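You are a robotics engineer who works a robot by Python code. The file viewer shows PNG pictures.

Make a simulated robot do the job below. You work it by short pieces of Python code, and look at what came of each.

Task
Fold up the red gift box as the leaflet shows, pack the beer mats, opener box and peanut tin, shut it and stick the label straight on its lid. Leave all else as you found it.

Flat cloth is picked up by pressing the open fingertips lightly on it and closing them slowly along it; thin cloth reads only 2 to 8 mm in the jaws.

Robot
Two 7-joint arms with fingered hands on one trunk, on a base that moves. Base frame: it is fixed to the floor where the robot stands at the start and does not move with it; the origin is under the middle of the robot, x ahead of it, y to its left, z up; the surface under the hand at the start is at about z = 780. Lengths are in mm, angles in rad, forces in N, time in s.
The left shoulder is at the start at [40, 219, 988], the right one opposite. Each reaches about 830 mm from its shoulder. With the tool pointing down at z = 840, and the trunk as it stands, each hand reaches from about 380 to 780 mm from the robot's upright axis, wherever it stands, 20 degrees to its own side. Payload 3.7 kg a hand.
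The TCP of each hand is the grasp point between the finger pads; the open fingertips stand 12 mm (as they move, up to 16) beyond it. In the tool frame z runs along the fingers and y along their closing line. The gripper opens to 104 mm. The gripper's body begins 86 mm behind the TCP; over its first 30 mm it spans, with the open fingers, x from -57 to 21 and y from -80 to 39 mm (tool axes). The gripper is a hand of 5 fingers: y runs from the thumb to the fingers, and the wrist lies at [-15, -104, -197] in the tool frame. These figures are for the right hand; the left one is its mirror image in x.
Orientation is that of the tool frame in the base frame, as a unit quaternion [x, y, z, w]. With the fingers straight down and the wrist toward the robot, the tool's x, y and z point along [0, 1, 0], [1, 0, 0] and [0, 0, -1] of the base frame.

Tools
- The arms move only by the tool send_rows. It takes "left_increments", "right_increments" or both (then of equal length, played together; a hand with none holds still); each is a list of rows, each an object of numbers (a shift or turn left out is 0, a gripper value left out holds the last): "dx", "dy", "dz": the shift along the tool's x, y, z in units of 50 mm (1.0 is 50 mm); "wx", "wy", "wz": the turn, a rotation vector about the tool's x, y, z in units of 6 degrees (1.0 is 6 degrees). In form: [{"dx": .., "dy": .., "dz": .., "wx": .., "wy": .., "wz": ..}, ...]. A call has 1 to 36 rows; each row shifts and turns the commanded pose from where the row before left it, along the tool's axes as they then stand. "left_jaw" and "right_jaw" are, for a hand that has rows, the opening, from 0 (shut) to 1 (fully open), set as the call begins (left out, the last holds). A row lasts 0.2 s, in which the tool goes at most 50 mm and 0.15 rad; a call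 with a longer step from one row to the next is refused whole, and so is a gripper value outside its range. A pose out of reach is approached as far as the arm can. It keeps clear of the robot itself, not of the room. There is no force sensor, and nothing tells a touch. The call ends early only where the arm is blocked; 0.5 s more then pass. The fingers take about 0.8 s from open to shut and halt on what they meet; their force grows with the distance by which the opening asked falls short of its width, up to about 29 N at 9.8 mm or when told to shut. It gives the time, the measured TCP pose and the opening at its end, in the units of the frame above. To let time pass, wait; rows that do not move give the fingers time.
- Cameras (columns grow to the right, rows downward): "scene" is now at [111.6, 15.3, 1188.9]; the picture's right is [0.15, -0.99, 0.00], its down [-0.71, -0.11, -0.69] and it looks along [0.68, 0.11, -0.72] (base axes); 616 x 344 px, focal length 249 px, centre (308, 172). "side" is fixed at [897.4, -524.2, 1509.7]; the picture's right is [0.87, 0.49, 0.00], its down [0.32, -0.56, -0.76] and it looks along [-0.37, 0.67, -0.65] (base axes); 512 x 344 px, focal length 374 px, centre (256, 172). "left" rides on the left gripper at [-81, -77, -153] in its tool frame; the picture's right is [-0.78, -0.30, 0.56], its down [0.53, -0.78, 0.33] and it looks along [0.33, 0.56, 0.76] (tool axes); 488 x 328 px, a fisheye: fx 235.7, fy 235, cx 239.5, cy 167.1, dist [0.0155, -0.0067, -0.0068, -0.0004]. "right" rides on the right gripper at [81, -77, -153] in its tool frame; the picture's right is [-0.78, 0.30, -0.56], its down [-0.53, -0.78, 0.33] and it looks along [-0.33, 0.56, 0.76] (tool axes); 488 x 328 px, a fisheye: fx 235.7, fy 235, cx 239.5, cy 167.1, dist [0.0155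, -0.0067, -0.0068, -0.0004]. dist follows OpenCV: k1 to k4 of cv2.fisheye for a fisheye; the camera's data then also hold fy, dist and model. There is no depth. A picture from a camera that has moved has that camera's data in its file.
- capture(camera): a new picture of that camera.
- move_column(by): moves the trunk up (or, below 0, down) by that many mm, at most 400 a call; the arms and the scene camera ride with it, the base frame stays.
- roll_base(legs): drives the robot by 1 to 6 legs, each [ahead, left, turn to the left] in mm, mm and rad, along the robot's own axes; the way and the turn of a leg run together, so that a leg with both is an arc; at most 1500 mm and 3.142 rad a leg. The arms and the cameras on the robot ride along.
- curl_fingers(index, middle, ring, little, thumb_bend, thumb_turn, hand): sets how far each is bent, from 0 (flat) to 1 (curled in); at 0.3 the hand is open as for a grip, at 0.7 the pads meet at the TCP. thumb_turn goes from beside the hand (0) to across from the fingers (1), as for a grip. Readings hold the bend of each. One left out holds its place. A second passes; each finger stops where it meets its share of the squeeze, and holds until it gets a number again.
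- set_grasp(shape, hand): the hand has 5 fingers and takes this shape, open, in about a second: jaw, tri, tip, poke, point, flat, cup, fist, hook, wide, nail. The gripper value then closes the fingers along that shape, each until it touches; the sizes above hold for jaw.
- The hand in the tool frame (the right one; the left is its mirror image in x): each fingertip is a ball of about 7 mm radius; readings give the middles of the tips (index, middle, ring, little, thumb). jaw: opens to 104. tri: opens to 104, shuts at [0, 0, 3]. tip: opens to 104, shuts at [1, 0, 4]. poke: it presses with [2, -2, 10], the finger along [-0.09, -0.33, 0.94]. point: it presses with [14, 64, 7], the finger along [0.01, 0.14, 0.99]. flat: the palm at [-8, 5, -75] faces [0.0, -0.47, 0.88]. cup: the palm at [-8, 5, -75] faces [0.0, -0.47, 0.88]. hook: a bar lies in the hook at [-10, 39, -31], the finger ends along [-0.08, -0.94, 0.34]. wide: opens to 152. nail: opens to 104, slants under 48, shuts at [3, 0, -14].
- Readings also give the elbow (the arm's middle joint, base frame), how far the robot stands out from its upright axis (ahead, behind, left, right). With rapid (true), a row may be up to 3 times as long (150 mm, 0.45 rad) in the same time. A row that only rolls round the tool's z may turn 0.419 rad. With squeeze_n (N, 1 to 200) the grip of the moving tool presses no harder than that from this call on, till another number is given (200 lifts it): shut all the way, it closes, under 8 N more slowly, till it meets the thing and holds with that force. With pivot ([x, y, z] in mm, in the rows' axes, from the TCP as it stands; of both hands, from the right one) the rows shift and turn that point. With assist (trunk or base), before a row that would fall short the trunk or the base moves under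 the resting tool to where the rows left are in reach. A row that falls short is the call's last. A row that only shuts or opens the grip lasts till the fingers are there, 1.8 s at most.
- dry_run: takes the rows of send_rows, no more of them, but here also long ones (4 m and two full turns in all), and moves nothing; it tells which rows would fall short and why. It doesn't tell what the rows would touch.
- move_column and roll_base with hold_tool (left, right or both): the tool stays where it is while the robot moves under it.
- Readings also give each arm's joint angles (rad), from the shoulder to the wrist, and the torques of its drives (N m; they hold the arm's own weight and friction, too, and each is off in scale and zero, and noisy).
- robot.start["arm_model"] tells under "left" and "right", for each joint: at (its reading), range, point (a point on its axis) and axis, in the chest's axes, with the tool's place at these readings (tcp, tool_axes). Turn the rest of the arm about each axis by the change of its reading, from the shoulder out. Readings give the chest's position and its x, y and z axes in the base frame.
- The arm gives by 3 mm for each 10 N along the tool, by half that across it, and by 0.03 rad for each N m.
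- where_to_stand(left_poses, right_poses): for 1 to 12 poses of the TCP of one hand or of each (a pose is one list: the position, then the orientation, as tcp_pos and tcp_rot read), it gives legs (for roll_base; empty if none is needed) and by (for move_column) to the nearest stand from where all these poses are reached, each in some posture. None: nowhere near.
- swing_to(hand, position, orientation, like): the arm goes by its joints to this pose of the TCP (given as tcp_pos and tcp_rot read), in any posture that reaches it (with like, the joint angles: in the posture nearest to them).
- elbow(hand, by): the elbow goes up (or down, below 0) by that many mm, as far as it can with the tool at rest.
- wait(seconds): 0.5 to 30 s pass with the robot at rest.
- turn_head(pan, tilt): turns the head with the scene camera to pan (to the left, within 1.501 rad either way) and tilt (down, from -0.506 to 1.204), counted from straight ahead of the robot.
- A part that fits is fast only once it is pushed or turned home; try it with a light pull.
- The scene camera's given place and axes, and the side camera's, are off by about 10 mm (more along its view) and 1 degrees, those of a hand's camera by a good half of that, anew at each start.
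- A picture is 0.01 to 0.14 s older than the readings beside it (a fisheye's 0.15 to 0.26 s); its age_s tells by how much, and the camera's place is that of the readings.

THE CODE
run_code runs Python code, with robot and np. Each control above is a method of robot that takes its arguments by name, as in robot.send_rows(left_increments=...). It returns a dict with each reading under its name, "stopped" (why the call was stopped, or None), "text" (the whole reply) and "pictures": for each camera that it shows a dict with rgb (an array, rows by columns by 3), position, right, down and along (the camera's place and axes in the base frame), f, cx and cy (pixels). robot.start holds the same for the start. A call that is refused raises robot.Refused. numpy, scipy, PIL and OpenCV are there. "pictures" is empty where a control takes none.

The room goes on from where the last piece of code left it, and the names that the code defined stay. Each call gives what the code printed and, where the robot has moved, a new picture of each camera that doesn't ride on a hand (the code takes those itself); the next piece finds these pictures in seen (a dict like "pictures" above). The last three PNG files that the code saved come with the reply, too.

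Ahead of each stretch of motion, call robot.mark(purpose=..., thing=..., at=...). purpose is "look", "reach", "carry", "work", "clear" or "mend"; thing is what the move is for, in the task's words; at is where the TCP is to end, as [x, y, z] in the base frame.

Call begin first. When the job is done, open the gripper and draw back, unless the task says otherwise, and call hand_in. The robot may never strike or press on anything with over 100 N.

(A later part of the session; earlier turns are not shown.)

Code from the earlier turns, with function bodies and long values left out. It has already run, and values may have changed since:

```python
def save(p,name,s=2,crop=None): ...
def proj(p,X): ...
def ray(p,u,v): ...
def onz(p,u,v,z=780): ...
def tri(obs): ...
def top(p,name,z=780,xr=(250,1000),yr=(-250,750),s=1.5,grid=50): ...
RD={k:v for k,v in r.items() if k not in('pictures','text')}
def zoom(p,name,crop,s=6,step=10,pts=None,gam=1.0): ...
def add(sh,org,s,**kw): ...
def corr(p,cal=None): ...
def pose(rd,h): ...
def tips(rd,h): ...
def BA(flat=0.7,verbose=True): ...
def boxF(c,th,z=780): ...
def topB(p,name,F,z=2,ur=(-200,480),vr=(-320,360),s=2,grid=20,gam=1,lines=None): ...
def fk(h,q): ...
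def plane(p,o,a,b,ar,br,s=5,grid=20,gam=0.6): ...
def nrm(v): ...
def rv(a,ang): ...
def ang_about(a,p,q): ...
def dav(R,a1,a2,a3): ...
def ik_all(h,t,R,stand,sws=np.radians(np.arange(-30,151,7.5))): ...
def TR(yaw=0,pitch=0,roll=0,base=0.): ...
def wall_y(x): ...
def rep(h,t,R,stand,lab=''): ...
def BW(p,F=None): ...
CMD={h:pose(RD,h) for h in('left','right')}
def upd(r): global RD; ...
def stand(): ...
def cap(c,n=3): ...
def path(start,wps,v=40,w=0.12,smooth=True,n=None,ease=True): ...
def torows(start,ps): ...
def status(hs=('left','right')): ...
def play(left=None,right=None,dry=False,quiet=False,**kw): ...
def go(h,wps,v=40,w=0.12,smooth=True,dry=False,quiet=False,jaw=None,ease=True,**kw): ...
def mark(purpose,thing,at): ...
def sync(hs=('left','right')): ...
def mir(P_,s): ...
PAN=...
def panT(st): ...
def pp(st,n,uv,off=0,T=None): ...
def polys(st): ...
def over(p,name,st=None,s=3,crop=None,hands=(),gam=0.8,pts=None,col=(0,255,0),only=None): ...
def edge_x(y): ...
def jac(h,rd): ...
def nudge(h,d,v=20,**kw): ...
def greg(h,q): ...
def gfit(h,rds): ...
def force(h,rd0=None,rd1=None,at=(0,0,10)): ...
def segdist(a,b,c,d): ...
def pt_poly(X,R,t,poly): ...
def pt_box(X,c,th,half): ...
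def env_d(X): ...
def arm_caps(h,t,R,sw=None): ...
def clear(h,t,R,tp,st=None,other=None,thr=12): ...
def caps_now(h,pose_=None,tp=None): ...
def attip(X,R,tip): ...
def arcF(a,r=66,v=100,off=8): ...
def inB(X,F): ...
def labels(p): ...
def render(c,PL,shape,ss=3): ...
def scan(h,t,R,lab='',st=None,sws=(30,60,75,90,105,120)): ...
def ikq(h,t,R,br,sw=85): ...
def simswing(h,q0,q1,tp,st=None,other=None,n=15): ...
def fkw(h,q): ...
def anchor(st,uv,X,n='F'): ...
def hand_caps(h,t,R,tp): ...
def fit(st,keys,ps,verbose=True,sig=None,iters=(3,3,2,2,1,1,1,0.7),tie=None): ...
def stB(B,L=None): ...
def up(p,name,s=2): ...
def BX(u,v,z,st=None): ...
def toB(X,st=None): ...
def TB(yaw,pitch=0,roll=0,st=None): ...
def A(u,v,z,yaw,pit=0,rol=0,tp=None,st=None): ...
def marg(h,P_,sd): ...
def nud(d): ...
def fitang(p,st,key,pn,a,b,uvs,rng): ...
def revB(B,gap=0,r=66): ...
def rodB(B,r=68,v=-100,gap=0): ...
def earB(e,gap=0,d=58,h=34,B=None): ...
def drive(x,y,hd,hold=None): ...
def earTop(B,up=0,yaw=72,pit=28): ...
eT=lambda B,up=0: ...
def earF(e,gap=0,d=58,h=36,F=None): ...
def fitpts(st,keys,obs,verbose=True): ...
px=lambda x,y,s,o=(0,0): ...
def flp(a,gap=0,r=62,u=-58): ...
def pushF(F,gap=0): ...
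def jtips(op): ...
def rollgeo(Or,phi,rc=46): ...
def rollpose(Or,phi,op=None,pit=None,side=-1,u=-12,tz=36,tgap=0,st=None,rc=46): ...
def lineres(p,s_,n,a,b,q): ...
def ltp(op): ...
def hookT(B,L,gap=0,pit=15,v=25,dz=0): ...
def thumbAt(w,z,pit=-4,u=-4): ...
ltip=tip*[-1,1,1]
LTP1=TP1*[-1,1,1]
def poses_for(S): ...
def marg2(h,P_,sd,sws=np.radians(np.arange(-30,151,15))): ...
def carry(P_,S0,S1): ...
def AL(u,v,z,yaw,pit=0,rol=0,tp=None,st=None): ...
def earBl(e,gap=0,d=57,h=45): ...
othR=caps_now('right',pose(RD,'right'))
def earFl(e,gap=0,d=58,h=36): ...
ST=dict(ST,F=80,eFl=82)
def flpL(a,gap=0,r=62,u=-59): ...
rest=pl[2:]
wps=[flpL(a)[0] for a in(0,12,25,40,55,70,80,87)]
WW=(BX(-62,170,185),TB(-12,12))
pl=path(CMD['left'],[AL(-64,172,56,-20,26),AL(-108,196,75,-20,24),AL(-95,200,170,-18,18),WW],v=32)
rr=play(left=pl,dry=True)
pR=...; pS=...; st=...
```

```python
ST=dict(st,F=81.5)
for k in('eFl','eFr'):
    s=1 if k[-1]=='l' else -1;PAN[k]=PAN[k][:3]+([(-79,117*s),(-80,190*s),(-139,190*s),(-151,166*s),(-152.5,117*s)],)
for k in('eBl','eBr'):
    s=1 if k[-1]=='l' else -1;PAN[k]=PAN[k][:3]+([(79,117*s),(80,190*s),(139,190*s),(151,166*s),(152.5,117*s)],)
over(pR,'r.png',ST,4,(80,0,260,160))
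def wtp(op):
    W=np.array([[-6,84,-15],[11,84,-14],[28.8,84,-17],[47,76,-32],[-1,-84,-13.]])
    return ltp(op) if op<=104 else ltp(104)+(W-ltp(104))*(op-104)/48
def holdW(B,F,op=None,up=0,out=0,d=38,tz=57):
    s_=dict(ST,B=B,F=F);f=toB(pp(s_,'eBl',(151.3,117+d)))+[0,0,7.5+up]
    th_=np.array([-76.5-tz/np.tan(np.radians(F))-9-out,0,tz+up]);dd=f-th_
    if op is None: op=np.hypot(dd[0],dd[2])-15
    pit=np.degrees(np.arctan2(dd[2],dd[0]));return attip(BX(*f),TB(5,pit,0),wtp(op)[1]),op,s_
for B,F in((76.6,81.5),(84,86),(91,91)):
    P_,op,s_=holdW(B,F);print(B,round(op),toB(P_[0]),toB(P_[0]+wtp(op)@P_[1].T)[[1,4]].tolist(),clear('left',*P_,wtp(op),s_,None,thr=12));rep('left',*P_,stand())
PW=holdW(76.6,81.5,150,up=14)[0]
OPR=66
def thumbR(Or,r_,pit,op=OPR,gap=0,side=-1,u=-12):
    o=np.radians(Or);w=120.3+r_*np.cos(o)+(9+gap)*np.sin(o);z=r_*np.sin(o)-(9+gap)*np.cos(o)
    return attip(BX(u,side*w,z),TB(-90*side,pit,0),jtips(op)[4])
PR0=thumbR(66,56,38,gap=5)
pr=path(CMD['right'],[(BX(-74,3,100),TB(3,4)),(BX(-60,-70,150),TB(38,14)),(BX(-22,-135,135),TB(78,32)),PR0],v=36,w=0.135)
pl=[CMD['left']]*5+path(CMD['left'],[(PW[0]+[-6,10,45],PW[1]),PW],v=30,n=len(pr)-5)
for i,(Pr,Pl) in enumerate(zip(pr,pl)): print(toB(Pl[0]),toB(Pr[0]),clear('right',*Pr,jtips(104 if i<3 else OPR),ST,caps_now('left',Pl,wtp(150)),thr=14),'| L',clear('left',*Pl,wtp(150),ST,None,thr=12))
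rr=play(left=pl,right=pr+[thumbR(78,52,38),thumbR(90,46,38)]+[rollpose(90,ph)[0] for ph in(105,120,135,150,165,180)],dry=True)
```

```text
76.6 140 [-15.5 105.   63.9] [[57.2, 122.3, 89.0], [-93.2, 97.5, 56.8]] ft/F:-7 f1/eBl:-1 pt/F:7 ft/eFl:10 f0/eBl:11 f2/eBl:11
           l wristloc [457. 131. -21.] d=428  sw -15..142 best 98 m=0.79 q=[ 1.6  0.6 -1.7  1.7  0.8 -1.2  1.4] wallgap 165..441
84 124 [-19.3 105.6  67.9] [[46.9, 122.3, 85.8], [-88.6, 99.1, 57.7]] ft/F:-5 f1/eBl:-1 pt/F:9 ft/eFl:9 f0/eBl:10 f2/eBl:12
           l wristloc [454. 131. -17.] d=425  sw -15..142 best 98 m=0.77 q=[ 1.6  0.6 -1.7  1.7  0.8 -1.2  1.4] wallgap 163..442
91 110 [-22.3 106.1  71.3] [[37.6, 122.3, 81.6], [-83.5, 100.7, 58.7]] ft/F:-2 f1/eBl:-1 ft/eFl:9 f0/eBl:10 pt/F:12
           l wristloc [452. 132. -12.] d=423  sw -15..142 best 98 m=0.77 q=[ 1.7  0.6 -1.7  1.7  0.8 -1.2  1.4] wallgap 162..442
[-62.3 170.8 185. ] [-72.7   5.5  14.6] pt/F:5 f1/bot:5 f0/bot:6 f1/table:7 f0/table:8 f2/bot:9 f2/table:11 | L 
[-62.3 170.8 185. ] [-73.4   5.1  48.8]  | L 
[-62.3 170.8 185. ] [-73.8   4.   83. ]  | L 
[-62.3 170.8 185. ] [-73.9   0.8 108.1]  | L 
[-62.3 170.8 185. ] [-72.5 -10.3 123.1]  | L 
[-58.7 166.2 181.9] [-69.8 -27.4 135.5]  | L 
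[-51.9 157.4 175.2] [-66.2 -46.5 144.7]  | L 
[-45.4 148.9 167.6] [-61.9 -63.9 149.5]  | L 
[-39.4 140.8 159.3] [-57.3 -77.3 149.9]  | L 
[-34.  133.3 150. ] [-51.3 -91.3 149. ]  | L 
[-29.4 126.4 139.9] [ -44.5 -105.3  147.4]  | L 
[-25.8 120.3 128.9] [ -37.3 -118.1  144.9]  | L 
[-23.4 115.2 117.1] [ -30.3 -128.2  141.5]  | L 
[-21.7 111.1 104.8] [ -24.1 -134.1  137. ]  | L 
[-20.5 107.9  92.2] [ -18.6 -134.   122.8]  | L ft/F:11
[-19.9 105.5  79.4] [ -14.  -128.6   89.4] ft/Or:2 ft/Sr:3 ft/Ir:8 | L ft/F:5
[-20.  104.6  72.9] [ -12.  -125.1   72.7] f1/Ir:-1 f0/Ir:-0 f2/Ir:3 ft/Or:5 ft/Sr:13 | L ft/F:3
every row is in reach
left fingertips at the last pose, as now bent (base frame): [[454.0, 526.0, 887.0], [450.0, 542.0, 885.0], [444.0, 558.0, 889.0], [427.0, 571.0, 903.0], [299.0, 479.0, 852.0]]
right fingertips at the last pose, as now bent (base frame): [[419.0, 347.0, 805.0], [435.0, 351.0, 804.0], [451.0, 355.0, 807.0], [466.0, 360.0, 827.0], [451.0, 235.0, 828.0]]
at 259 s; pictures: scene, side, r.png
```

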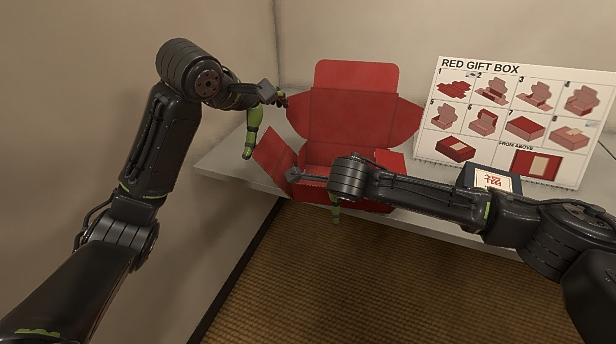

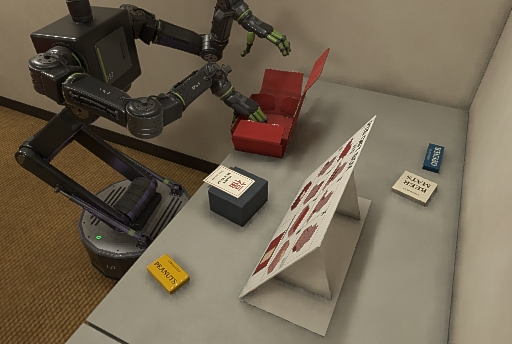

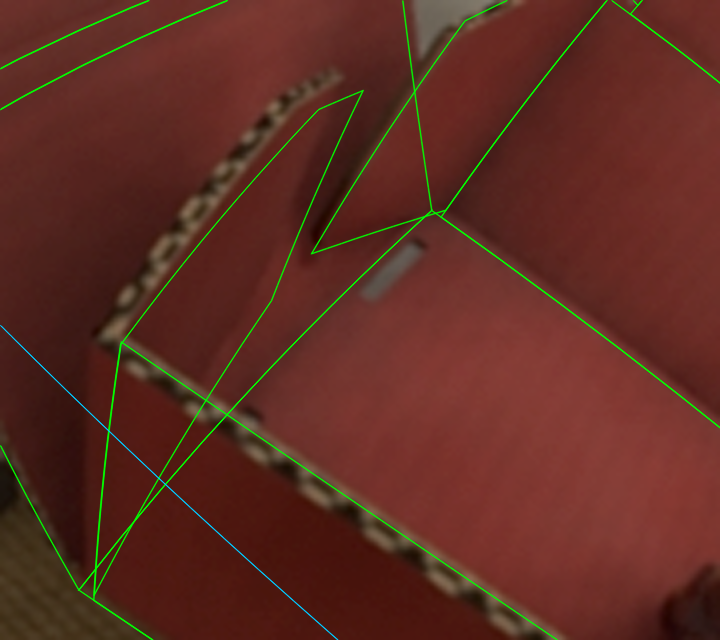

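```python
PR0=thumbR(66,60,38,gap=6)
pr=path(CMD['right'],[(BX(-74,3,100),TB(3,4)),(BX(-60,-70,150),TB(38,14)),(BX(-22,-137,135),TB(78,32)),PR0],v=36,w=0.135)
pl=[CMD['left']]*5+path(CMD['left'],[(PW[0]+[-6,10,45],PW[1]),PW],v=30,n=len(pr)-5)
mark('reach','red gift box right inner wall',PR0[0])
r=play(left=pl[:5],right=pr[:5],left_jaw=150/152,quiet=True)
r=play(left=pl[5:],right=pr[5:],right_jaw=OPR/104)
print(RD['left_fingertips'],toB(tips(RD,'left')),toB(tips(RD,'right'))[[1,4]])
pS=cap('scene',2);pD=cap('side',2);pL=cap('left',3);pR=cap('right',2)
st=fit(ST,['x','y','th','B','L','Ol'],[pS,pD]);over(pL,'l.png',st,4,(120,70,360,300),gam=0.6);over(pR,'r.png',st,2)
```

```text
left [378.4 506.3 856.9] err [-0.4 -0.5  3. ] [-0.2  0.4 -0.1] w 149.9 elbow [35.4, 608.3, 860.7] q [0.881, 0.316, -0.632, 1.761, 0.23, -1.63, 0.705] tau [13.03, 0.63, 3.17, 2.87, -0.73, 0.63, -0.05]
right [441.1 282.4 857.6] err [ 1.7  0.  -0.4] [-0.2  0.2 -0.3] w 65.4 elbow [221.0, -6.8, 944.7] q [1.192, 0.419, -0.86, 0.705, 2.227, -1.436, -1.468] tau [17.91, 0.97, 5.4, 3.87, 1.29, 0.13, 0.19]
t 264.9 wallgap 245 chest [-166.4, 241.0, 1041.1]
[[-5.5, 80.7, -13.1], [11.7, 82.4, -12.3], [28.4, 82.8, -16.1], [46.2, 76.2, -36.2], [0.5, -83.6, -14.7]] [[  56.2  105.2  104.7]
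 [  56.6  122.5  104.4]
 [  54.8  139.1  108.3]
 [  42.8  155.8  126.7]
 [-105.1   97.4   73.8]] [[   1.2  -93.5   97. ]
 [ -11.3 -158.8   47.5]]
{'x': 421.3, 'y': 408.8, 'th': 13.3, 'B': 76.2, 'L': 3.0, 'Ol': 51.1}
at 265 s; pictures: scene, side, l.png, r.png
```

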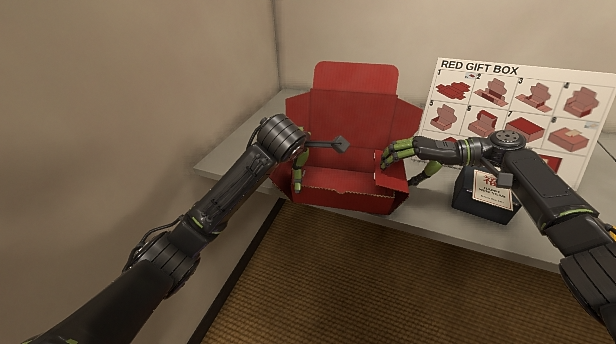

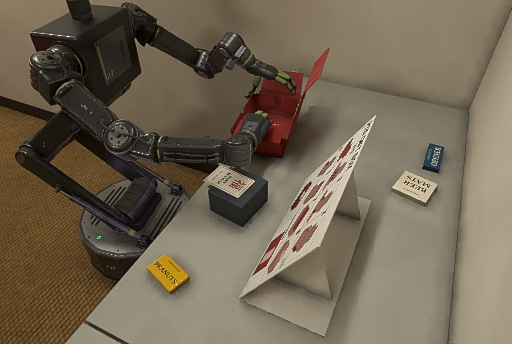

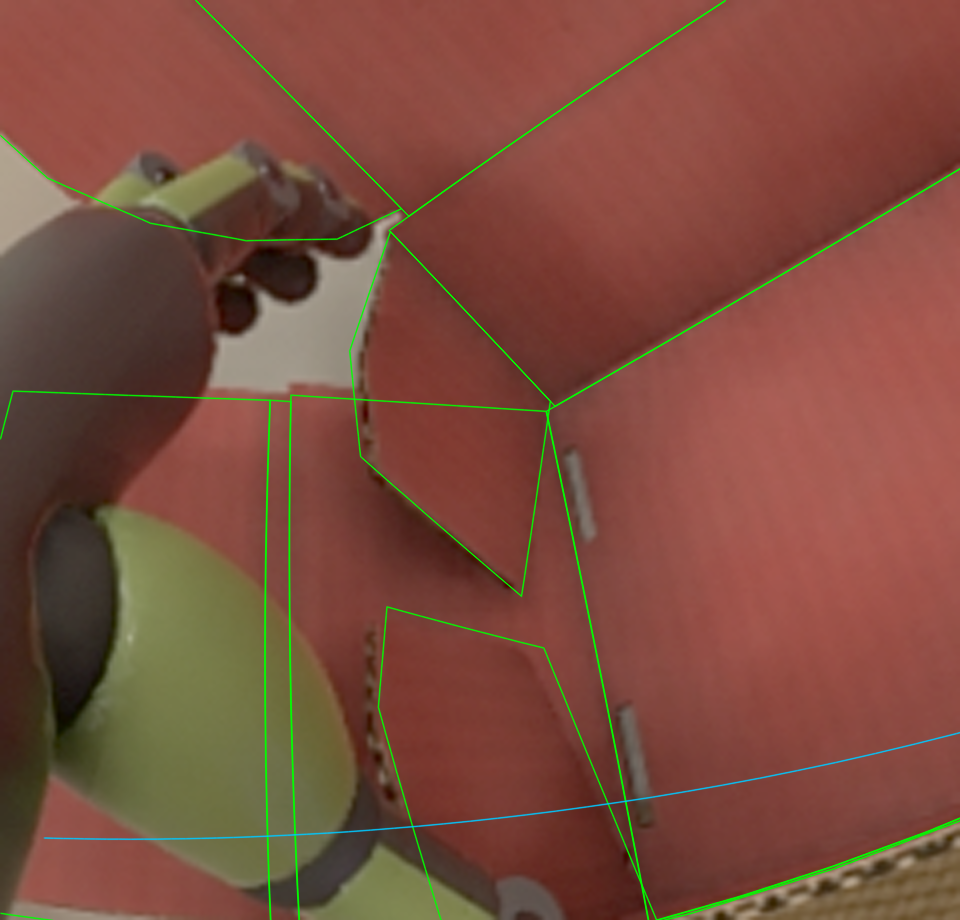

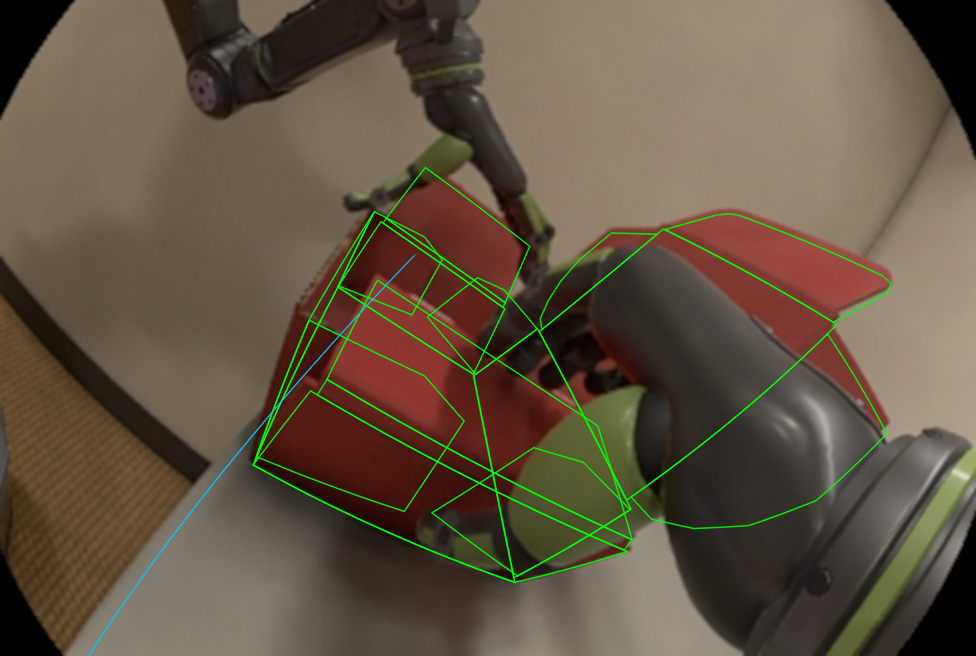

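```python
ST=dict(st,eBl=84,eFl=80)
CMD['left']=(CMD['left'][0]+[0,0,2.5],CMD['left'][1]);refL=RD
def wtp(op):
    W=np.array([[-5.5,81.7,-13.5],[11.7,83.4,-13],[28.4,83.8,-17],[46,77,-36],[0.5,-84.6,-15.]])
    return ltp(op) if op<=104 else ltp(104)+(W-ltp(104))*(op-104)/48
mark('work','red gift box long walls',holdW(91,91)[0][0])
r=go('left',[holdW(76.2,81.5,150,up=-2)[0]],v=7,quiet=True);print(force('left',refL),toB(tips(RD,'left'))[[1,4]].tolist())
for B,F,o_ in((81,84,5),(86,87.5,3),(91,91,2)):
    P_,op,s_=holdW(B,F,up=-3,out=o_);r=play(left=path(CMD['left'],[P_],n=2,ease=False),left_jaw=op/152,quiet=True)
    print(B,round(op),RD['left_width'],force('left',refL),toB(tips(RD,'left'))[[1,4]].tolist())
pS=cap('scene',2);pD=cap('side',2);pL=cap('left',3);pR=cap('right',2)
st=fit(dict(ST,B=88,F=89),['x','y','th','B','L'],[pS,pD]);over(pL,'l.png',st,2,gam=0.6);over(pR,'r.png',st,2);over(pS,'s.png',st,6,(260,110,440,230))
```

```text
[-5.4  0.8 11.5] [[56.4, 120.3, 93.3], [-105.6, 97.6, 66.1]]
81 135 148.5 [-3.5  0.3  6. ] [[52.6, 118.9, 90.9], [-104.5, 97.3, 66.7]]
86 123 147.3 [-0.6  0.1  2.4] [[50.8, 121.3, 92.8], [-103.9, 98.3, 65.9]]
91 111 144.9 [ 0.6 -0.3  0.8] [[48.6, 121.6, 92.4], [-103.3, 97.3, 66.4]]
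{'x': 420.9, 'y': 409.5, 'th': 13.5, 'B': 80.3, 'L': 4.9}
at 270 s; pictures: scene, side, l.png, r.png, s.png
```

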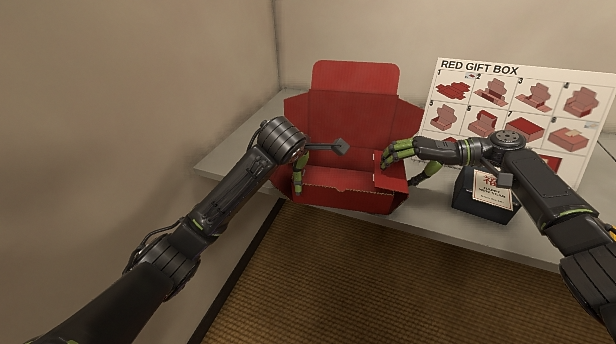

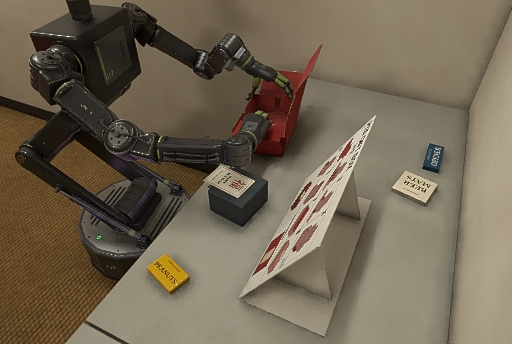

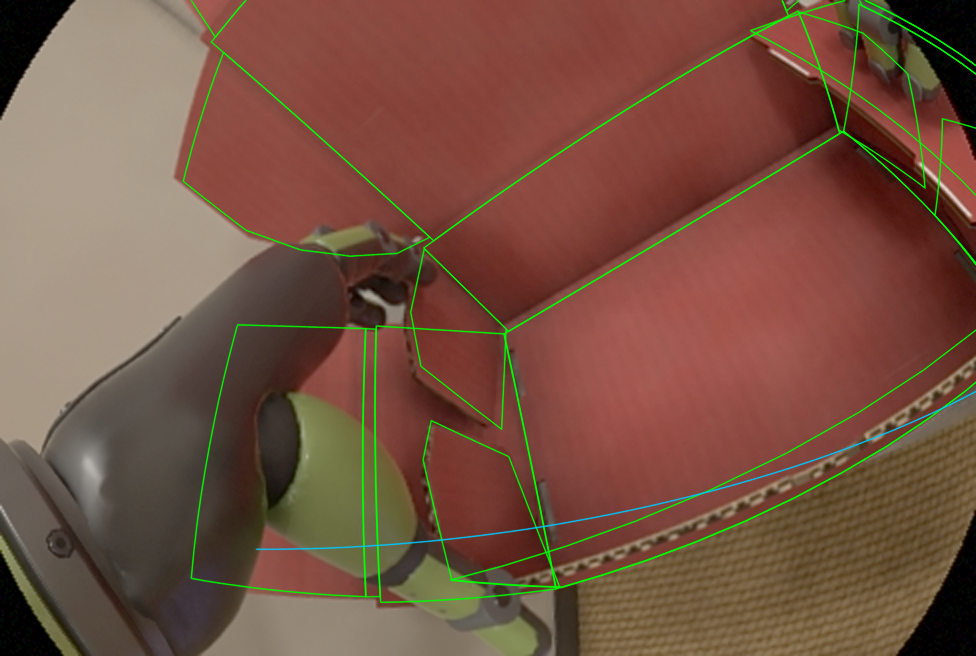

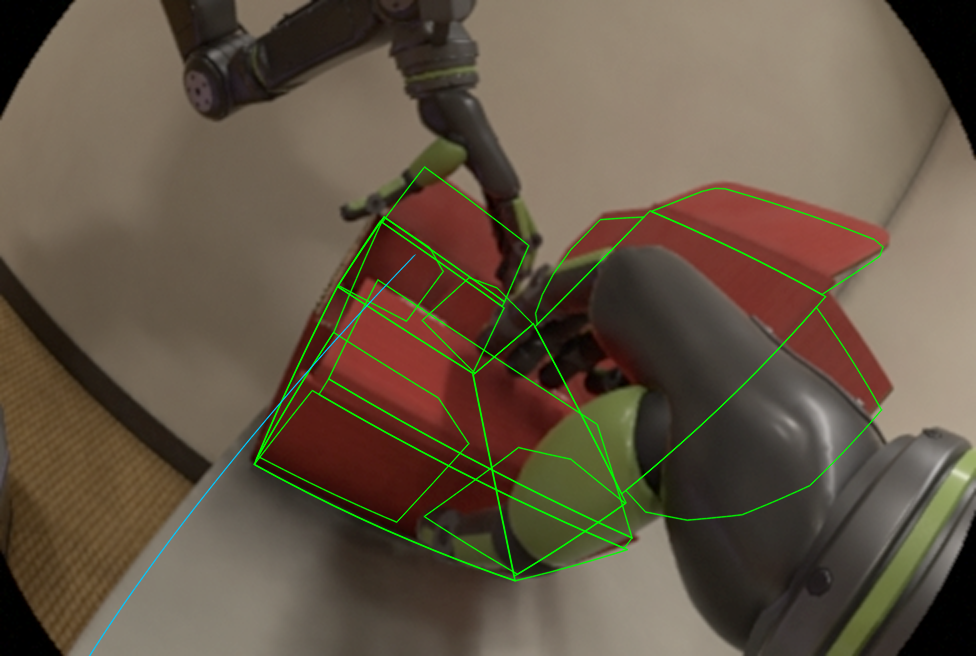

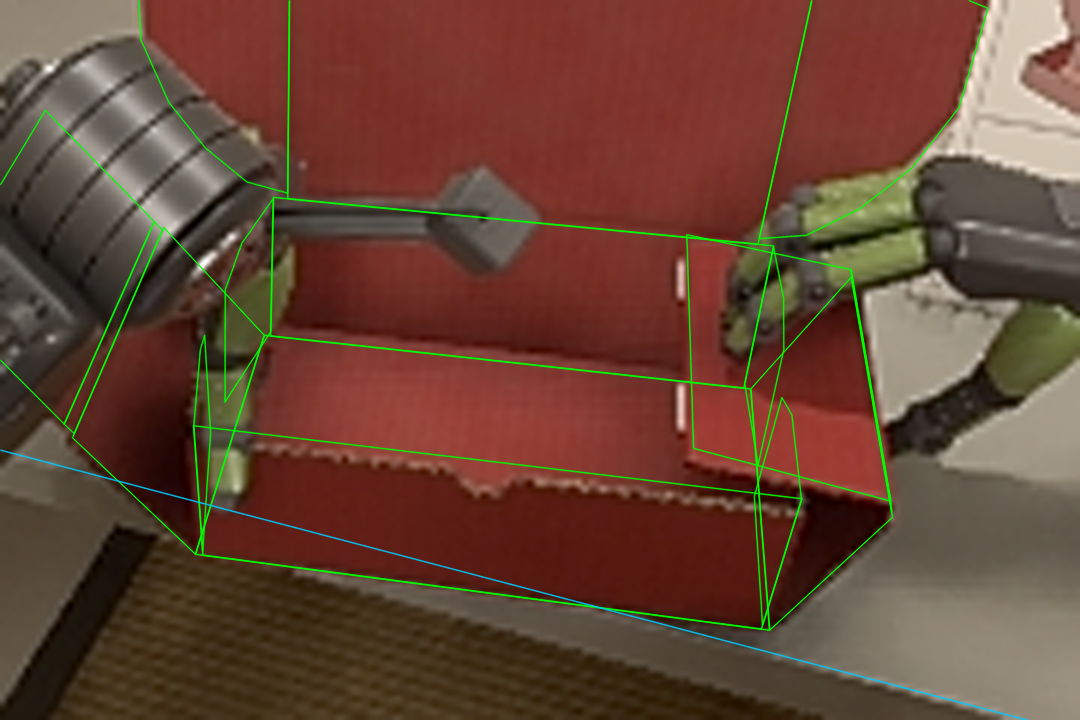

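```python
print(RD['left_fingertips'],RD['left_bend'],toB(tips(RD,'left')));status(['left'])
pL=cap('left',3);pD=cap('side',4)
zoom(pL,'l.png',(140,90,300,328),4,0,gam=0.6);zoom(pD,'d.png',(225,45,325,135),10,0,gam=0.7)
```

```text
[[-5.6, 75.7, -8.5], [11.1, 76.6, -9.7], [26.4, 74.2, -10.0], [42.8, 68.6, -28.3], [-0.1, -79.0, -11.8]] [0.2, 0.2, 0.2, 0.13, 0.0, 1.0] [[  49.4  104.9   91.1]
 [  48.6  121.6   92.4]
 [  44.9  136.6   92.3]
 [  34.7  152.2  109.3]
 [-103.3   97.3   66.4]]
left [374.1 505.1 850. ] err [-0.5 -0.5  1.2] [-0.4  0.6 -0.1] w 144.9 elbow [33.4, 604.6, 858.4] q [0.869, 0.314, -0.628, 1.765, 0.234, -1.637, 0.705] tau [12.01, 1.44, 2.9, 2.95, -0.66, 0.42, 0.02]
t 268.7 wallgap 248 chest [-167.3, 240.9, 1042.5]
at 270 s; pictures: l.png, d.png
```

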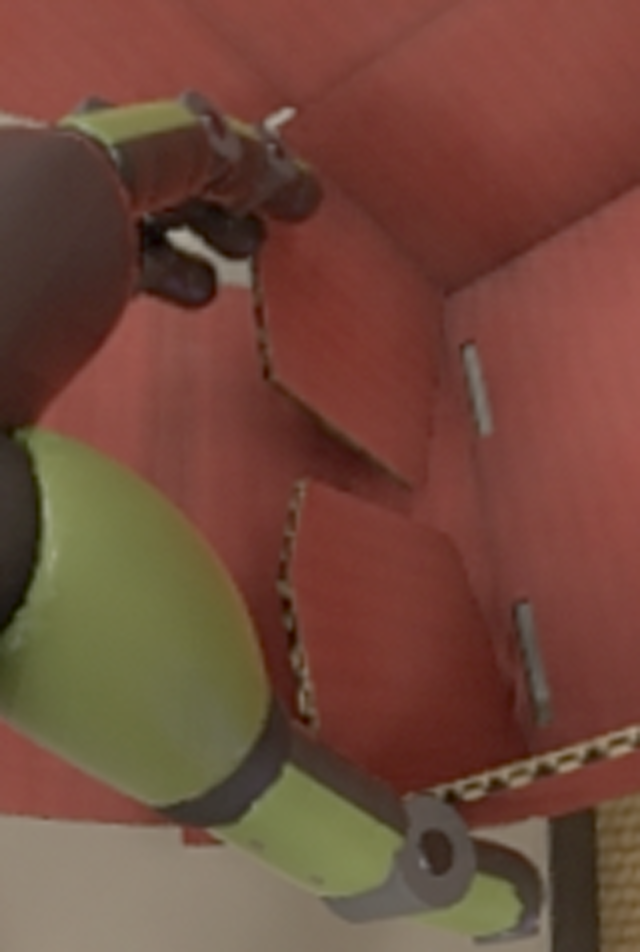

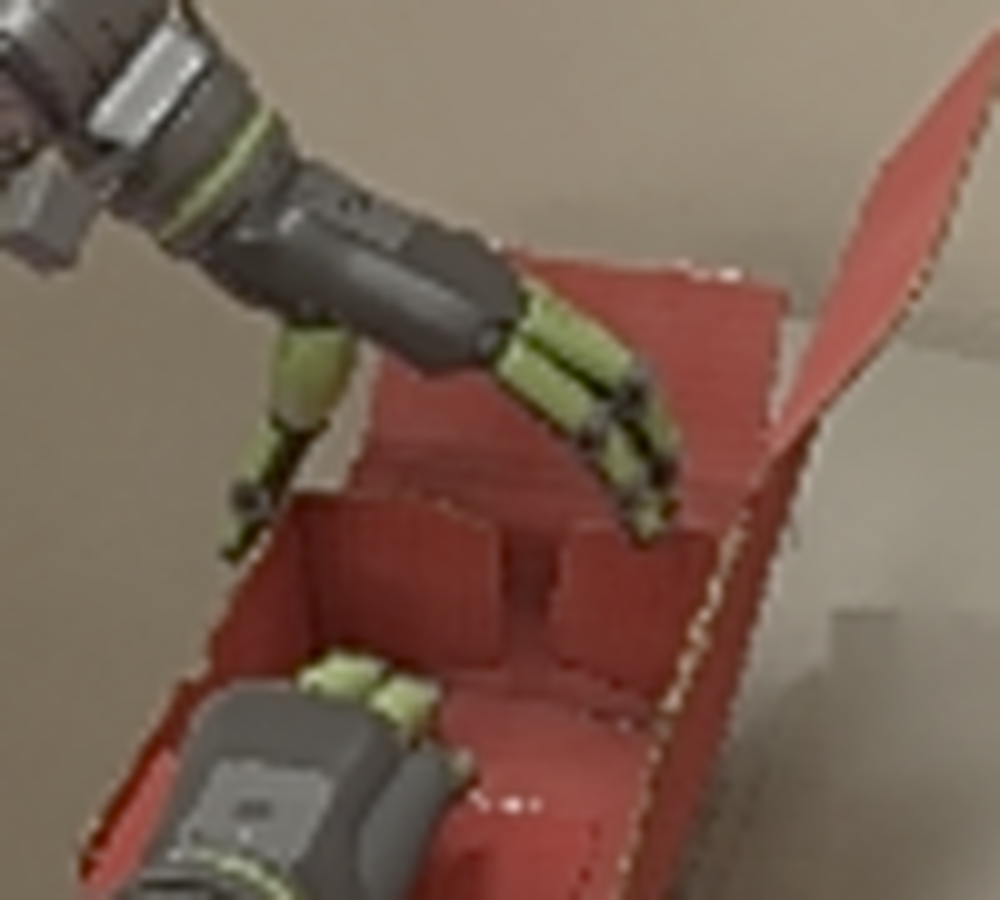

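```python
r=upd(robot.wait(seconds=0.5));print(RD['left_fingertips'],RD['left_bend'],RD['left_width'],force('left',refL))
```

```text
[[-6.3, 66.3, -1.7], [11.0, 70.3, -3.5], [26.9, 65.3, -3.9], [42.7, 61.9, -22.8], [-0.4, -68.4, -3.9]] [0.27, 0.24, 0.27, 0.25, 0.0, 1.0] 124.8 [ 1.6  0.5 -0.2]
at 271 s; pictures: scene, side
```

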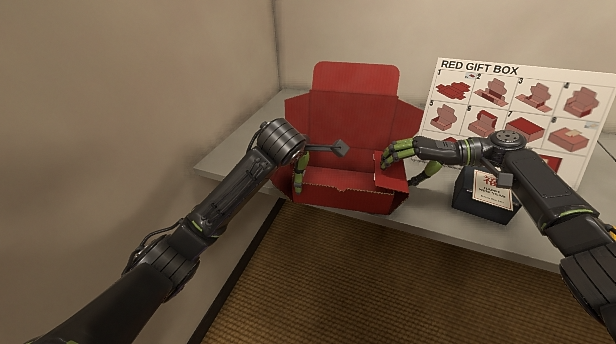

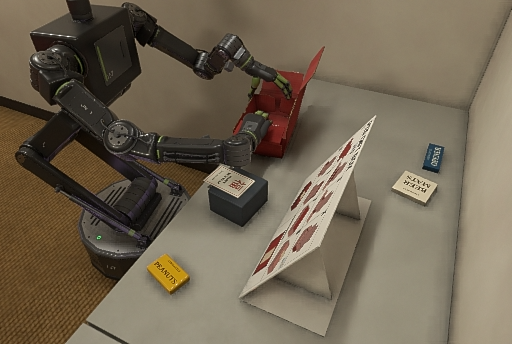

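```python
r=upd(robot.wait(seconds=1.0));print(RD['left_fingertips'],RD['left_width'],force('left',refL),toB(tips(RD,'left')))
pS=cap('scene',2);pD=cap('side',3);pL=cap('left',3)
st=fit(dict(ST,B=80,F=86),['x','y','th','B','L'],[pS,pD])
over(pL,'l.png',st,4,(140,90,330,328),gam=0.6);over(pD,'d.png',st,10,(225,45,325,135),gam=0.7,only=['eBl','eFl','F'])
```

```text
[[-6.1, 61.4, 1.4], [11.5, 62.8, 2.9], [28.7, 63.5, -0.7], [41.8, 55.1, -17.8], [0.0, -63.2, 0.5]] 111.5 [ 2.2  0.6 -3. ] [[ 37.6 103.5  77.3]
 [ 37.7 121.2  76.1]
 [ 36.2 138.3  79.8]
 [ 23.7 150.3  95.1]
 [-85.   99.2  54.6]]
{'x': 437.6, 'y': 413.4, 'th': 10.8, 'B': 79.7, 'L': 2.2}
at 273 s; pictures: scene, side, l.png, d.png
```

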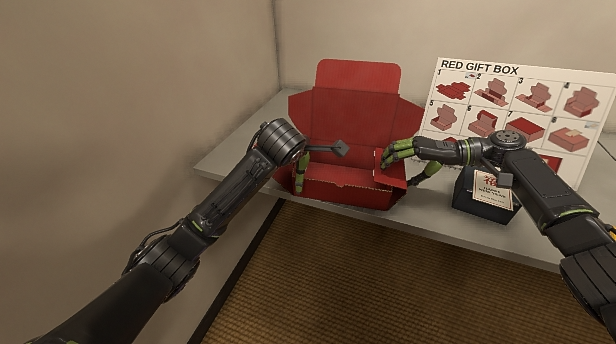

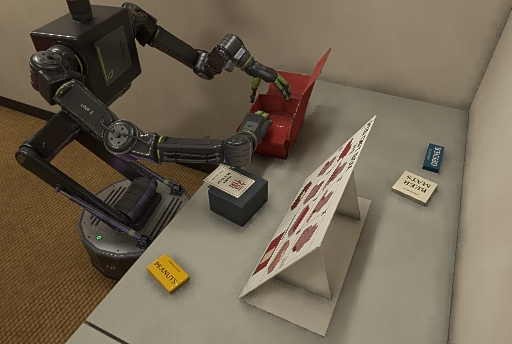

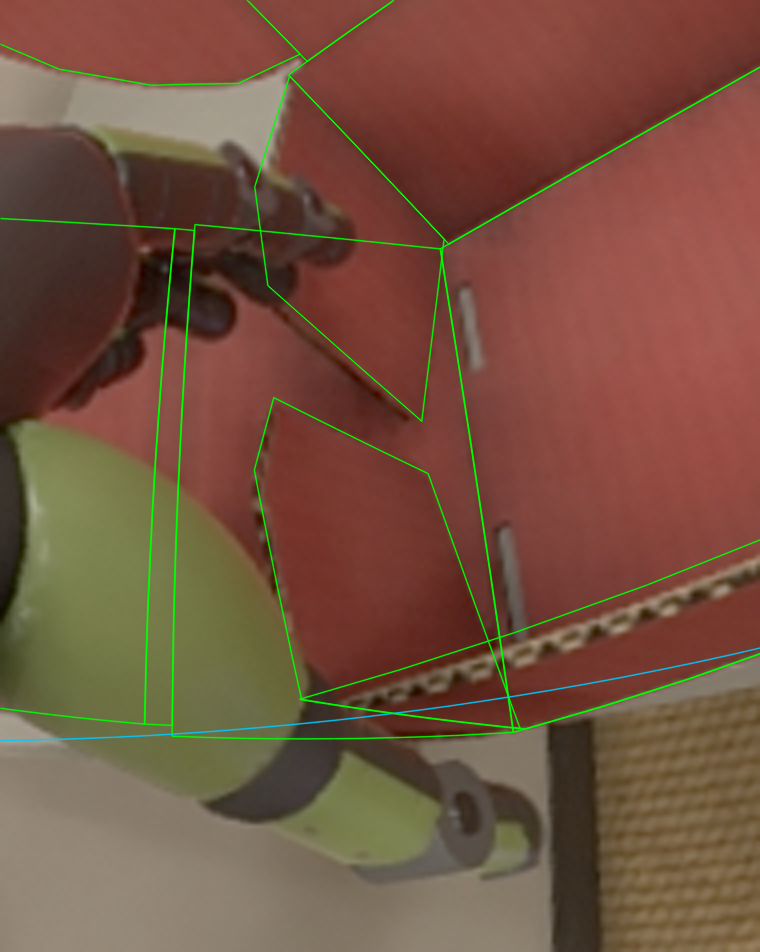

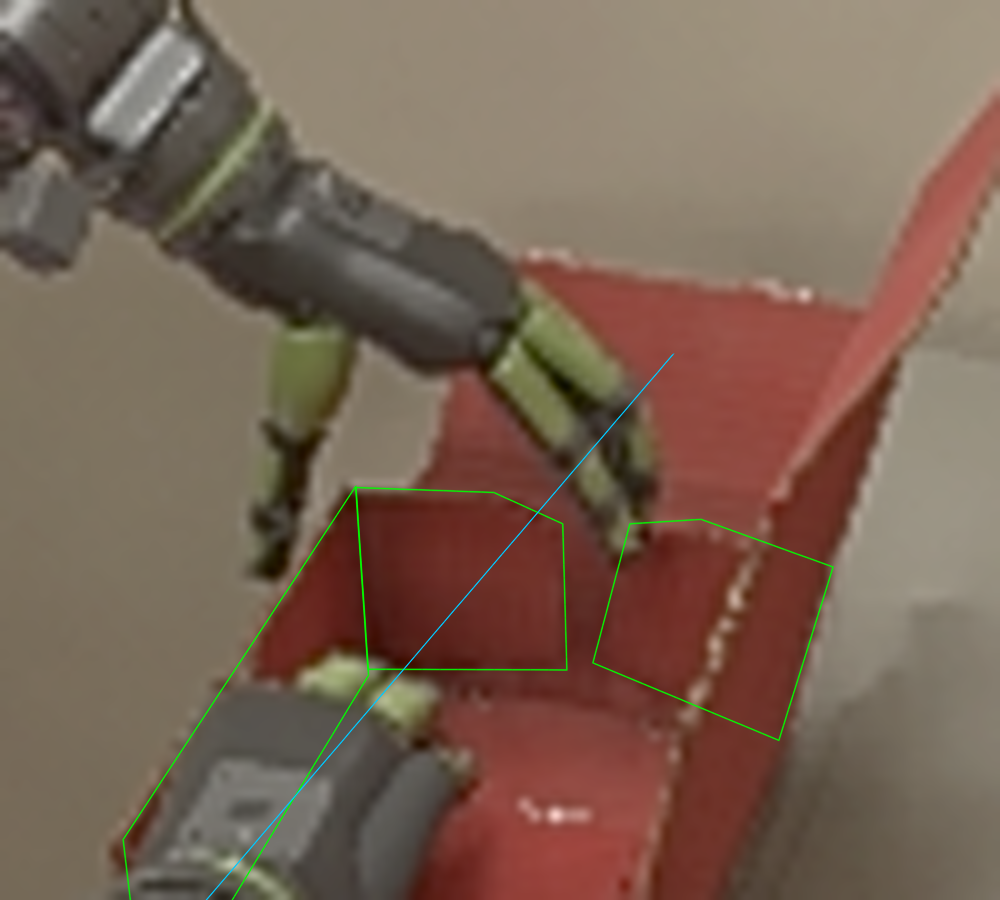

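```python
ST=dict(st,F=82,eBl=85)
print(fitang(pL,ST,'F','F',(-153,0),(-153,117),[px(420,690,4,(140,90)),px(600,636,4,(140,90)),px(740,582,4,(140,90))],np.arange(70,95,0.5)))
c=corr(pL)
for e in(82,84,86,88): print(e,[np.round(proj(c,pp(dict(ST,eBl=e),'eBl',uv))*4-np.array([560,360])) for uv in((152.5,117),(151.5,140),(80,190))])
OPW=142
def earP(B,up=0,d=31,pit=11,yaw=5):
    s_=dict(ST,B=B);return attip(pp(s_,'eBl',(151.6,117+d))+[0,0,7.5+up],TB(yaw,pit,0),wtp(OPW)[1])
tl,Rl=CMD['left']
mark('mend','red gift box long walls',earP(91)[0])
r=play(left=path(CMD['left'],[(tl+[0,0,22],Rl)],n=2,ease=False),quiet=True)
r=play(left=path(CMD['left'],[earP(79.7,14)],n=4),left_jaw=OPW/152,squeeze_n=200)
print(RD['left_fingertips'],toB(tips(RD,'left')));refL=RD
pS=cap('scene',2);pD=cap('side',3);pL=cap('left',3)
st=fit(ST,['x','y','th','B','L'],[pS,pD])
over(pL,'l.png',st,4,(140,90,330,328),gam=0.6)
```

```text
(np.float64(0.5407293333488119), np.float64(82.5))
82 [array([288.,  74.]), array([271., 124.]), array([412., 422.])]
84 [array([288.,  74.]), array([273., 123.]), array([420., 419.])]
86 [array([288.,  74.]), array([275., 121.]), array([427., 416.])]
88 [array([288.,  74.]), array([278., 120.]), array([435., 413.])]
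left [403.7 513.1 856.7] err [-0.7  2.2 -1. ] [-0.   0.3  0.3] w 142.4 elbow [46.7, 602.3, 869.7] q [0.929, 0.291, -0.616, 1.634, 0.267, -1.557, 0.634] tau [14.23, 0.57, 3.25, 4.11, -0.74, 0.75, 0.05]
t 275.4 wallgap 252 chest [-167.1, 240.5, 1041.6]
[[-5.8, 77.2, -10.0], [11.5, 78.2, -7.2], [28.2, 78.2, -12.9], [44.4, 73.7, -31.7], [-0.1, -79.2, -10.1]] [[ 59.7 104.8  99.8]
 [ 59.7 122.2  97.3]
 [ 57.1 138.7 103. ]
 [ 47.7 154.  120.8]
 [-93.9  96.5  71. ]]
{'x': 442.2, 'y': 414.2, 'th': 9.8, 'B': 80.6, 'L': 0.7}
at 275 s; pictures: scene, side, l.png
```

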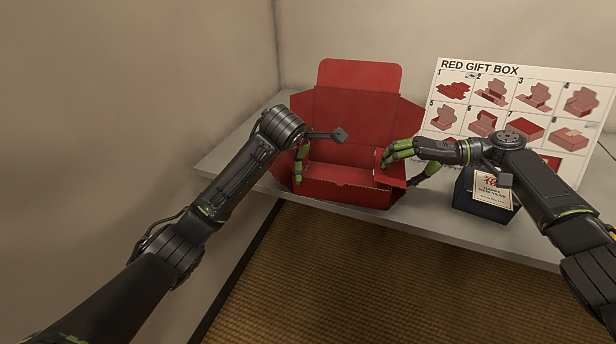

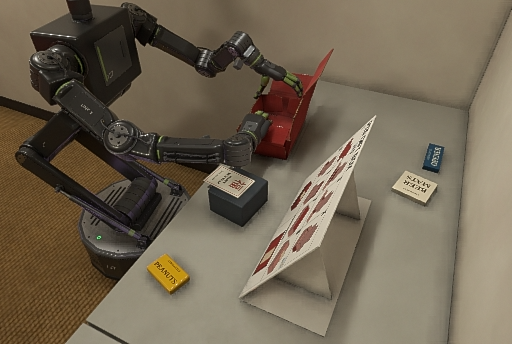

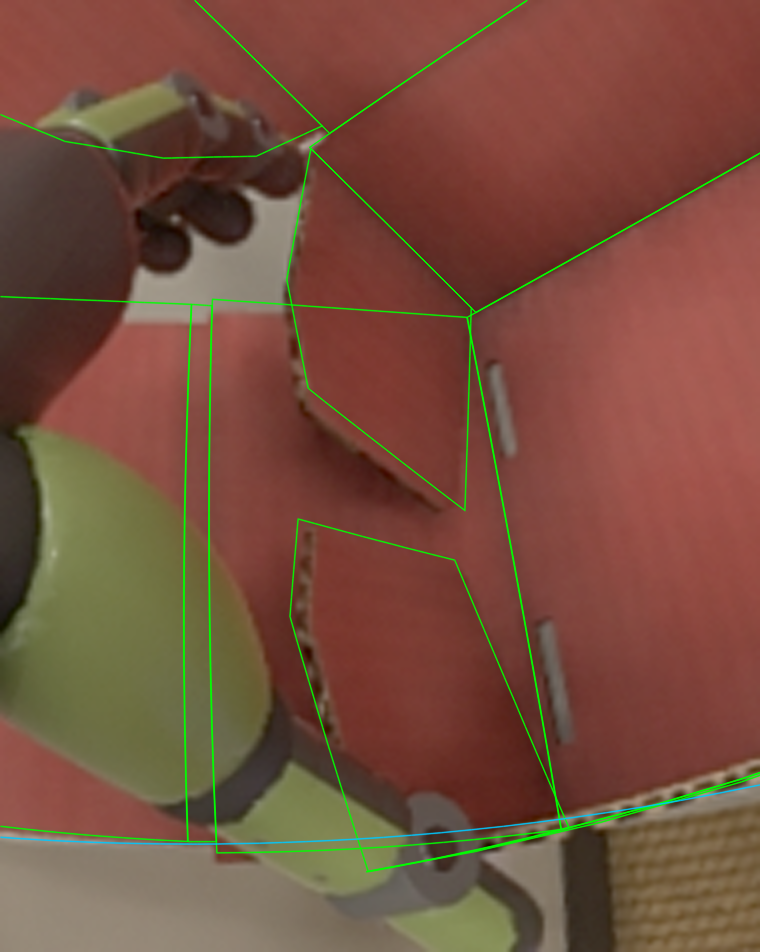

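```python
ST=dict(st,eBl=83);print(toB(tips(RD,'left'))[1]);mt=np.array(RD['left_fingertips'][1])
CMD['left']=(CMD['left'][0]+[-0.5,1.5,-0.5],CMD['left'][1])
def earP(B,up=0,d=38,pit=11,yaw=5):
    s_=dict(ST,B=B);return attip(pp(s_,'eBl',(150.5,117+d))+[0,0,7.5+up],TB(yaw,pit,0),mt)
r=go('left',[earP(80.6,2),earP(81.5,-3),earP(86,-5),earP(92,-6)],v=5)
print(force('left',refL),toB(tips(RD,'left')),RD['left_fingertips'])
pS=cap('scene',2);pD=cap('side',3);pL=cap('left',3)
st=fit(dict(ST,B=89),['x','y','th','B','L'],[pS,pD])
over(pL,'l.png',st,4,(140,90,330,328),gam=0.6);over(pD,'d.png',st,10,(225,45,325,135),gam=0.7,only=['eBl','eFl','F'])
```

```text
[ 52.9 123.3  97.3]
left [388.5 509.5 835.1] err [ 1.5 -0.6  2. ] [ 0.4 -0.5  0. ] w 143.1 elbow [27.2, 608.7, 854.9] q [0.855, 0.335, -0.639, 1.716, 0.262, -1.527, 0.66] tau [11.71, 2.13, 3.01, 2.79, -0.36, -0.07, -0.02]
t 277.5 wallgap 244 chest [-166.9, 241.5, 1041.8]
[ 2.1 -0.8  3.3] [[  37.3  103.3   79.3]
 [  38.3  119.7   80.7]
 [  34.8  137.1   82.6]
 [  25.2  152.4  100.3]
 [-115.9   95.8   48.3]] [[-5.8, 77.2, -10.0], [10.5, 79.8, -10.8], [28.2, 78.2, -12.9], [44.4, 73.7, -31.7], [-0.1, -79.2, -10.1]]
{'x': 444.9, 'y': 414.7, 'th': 8.4, 'B': 89.0, 'L': -1.5}
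at 277 s; pictures: scene, side, l.png, d.png
```

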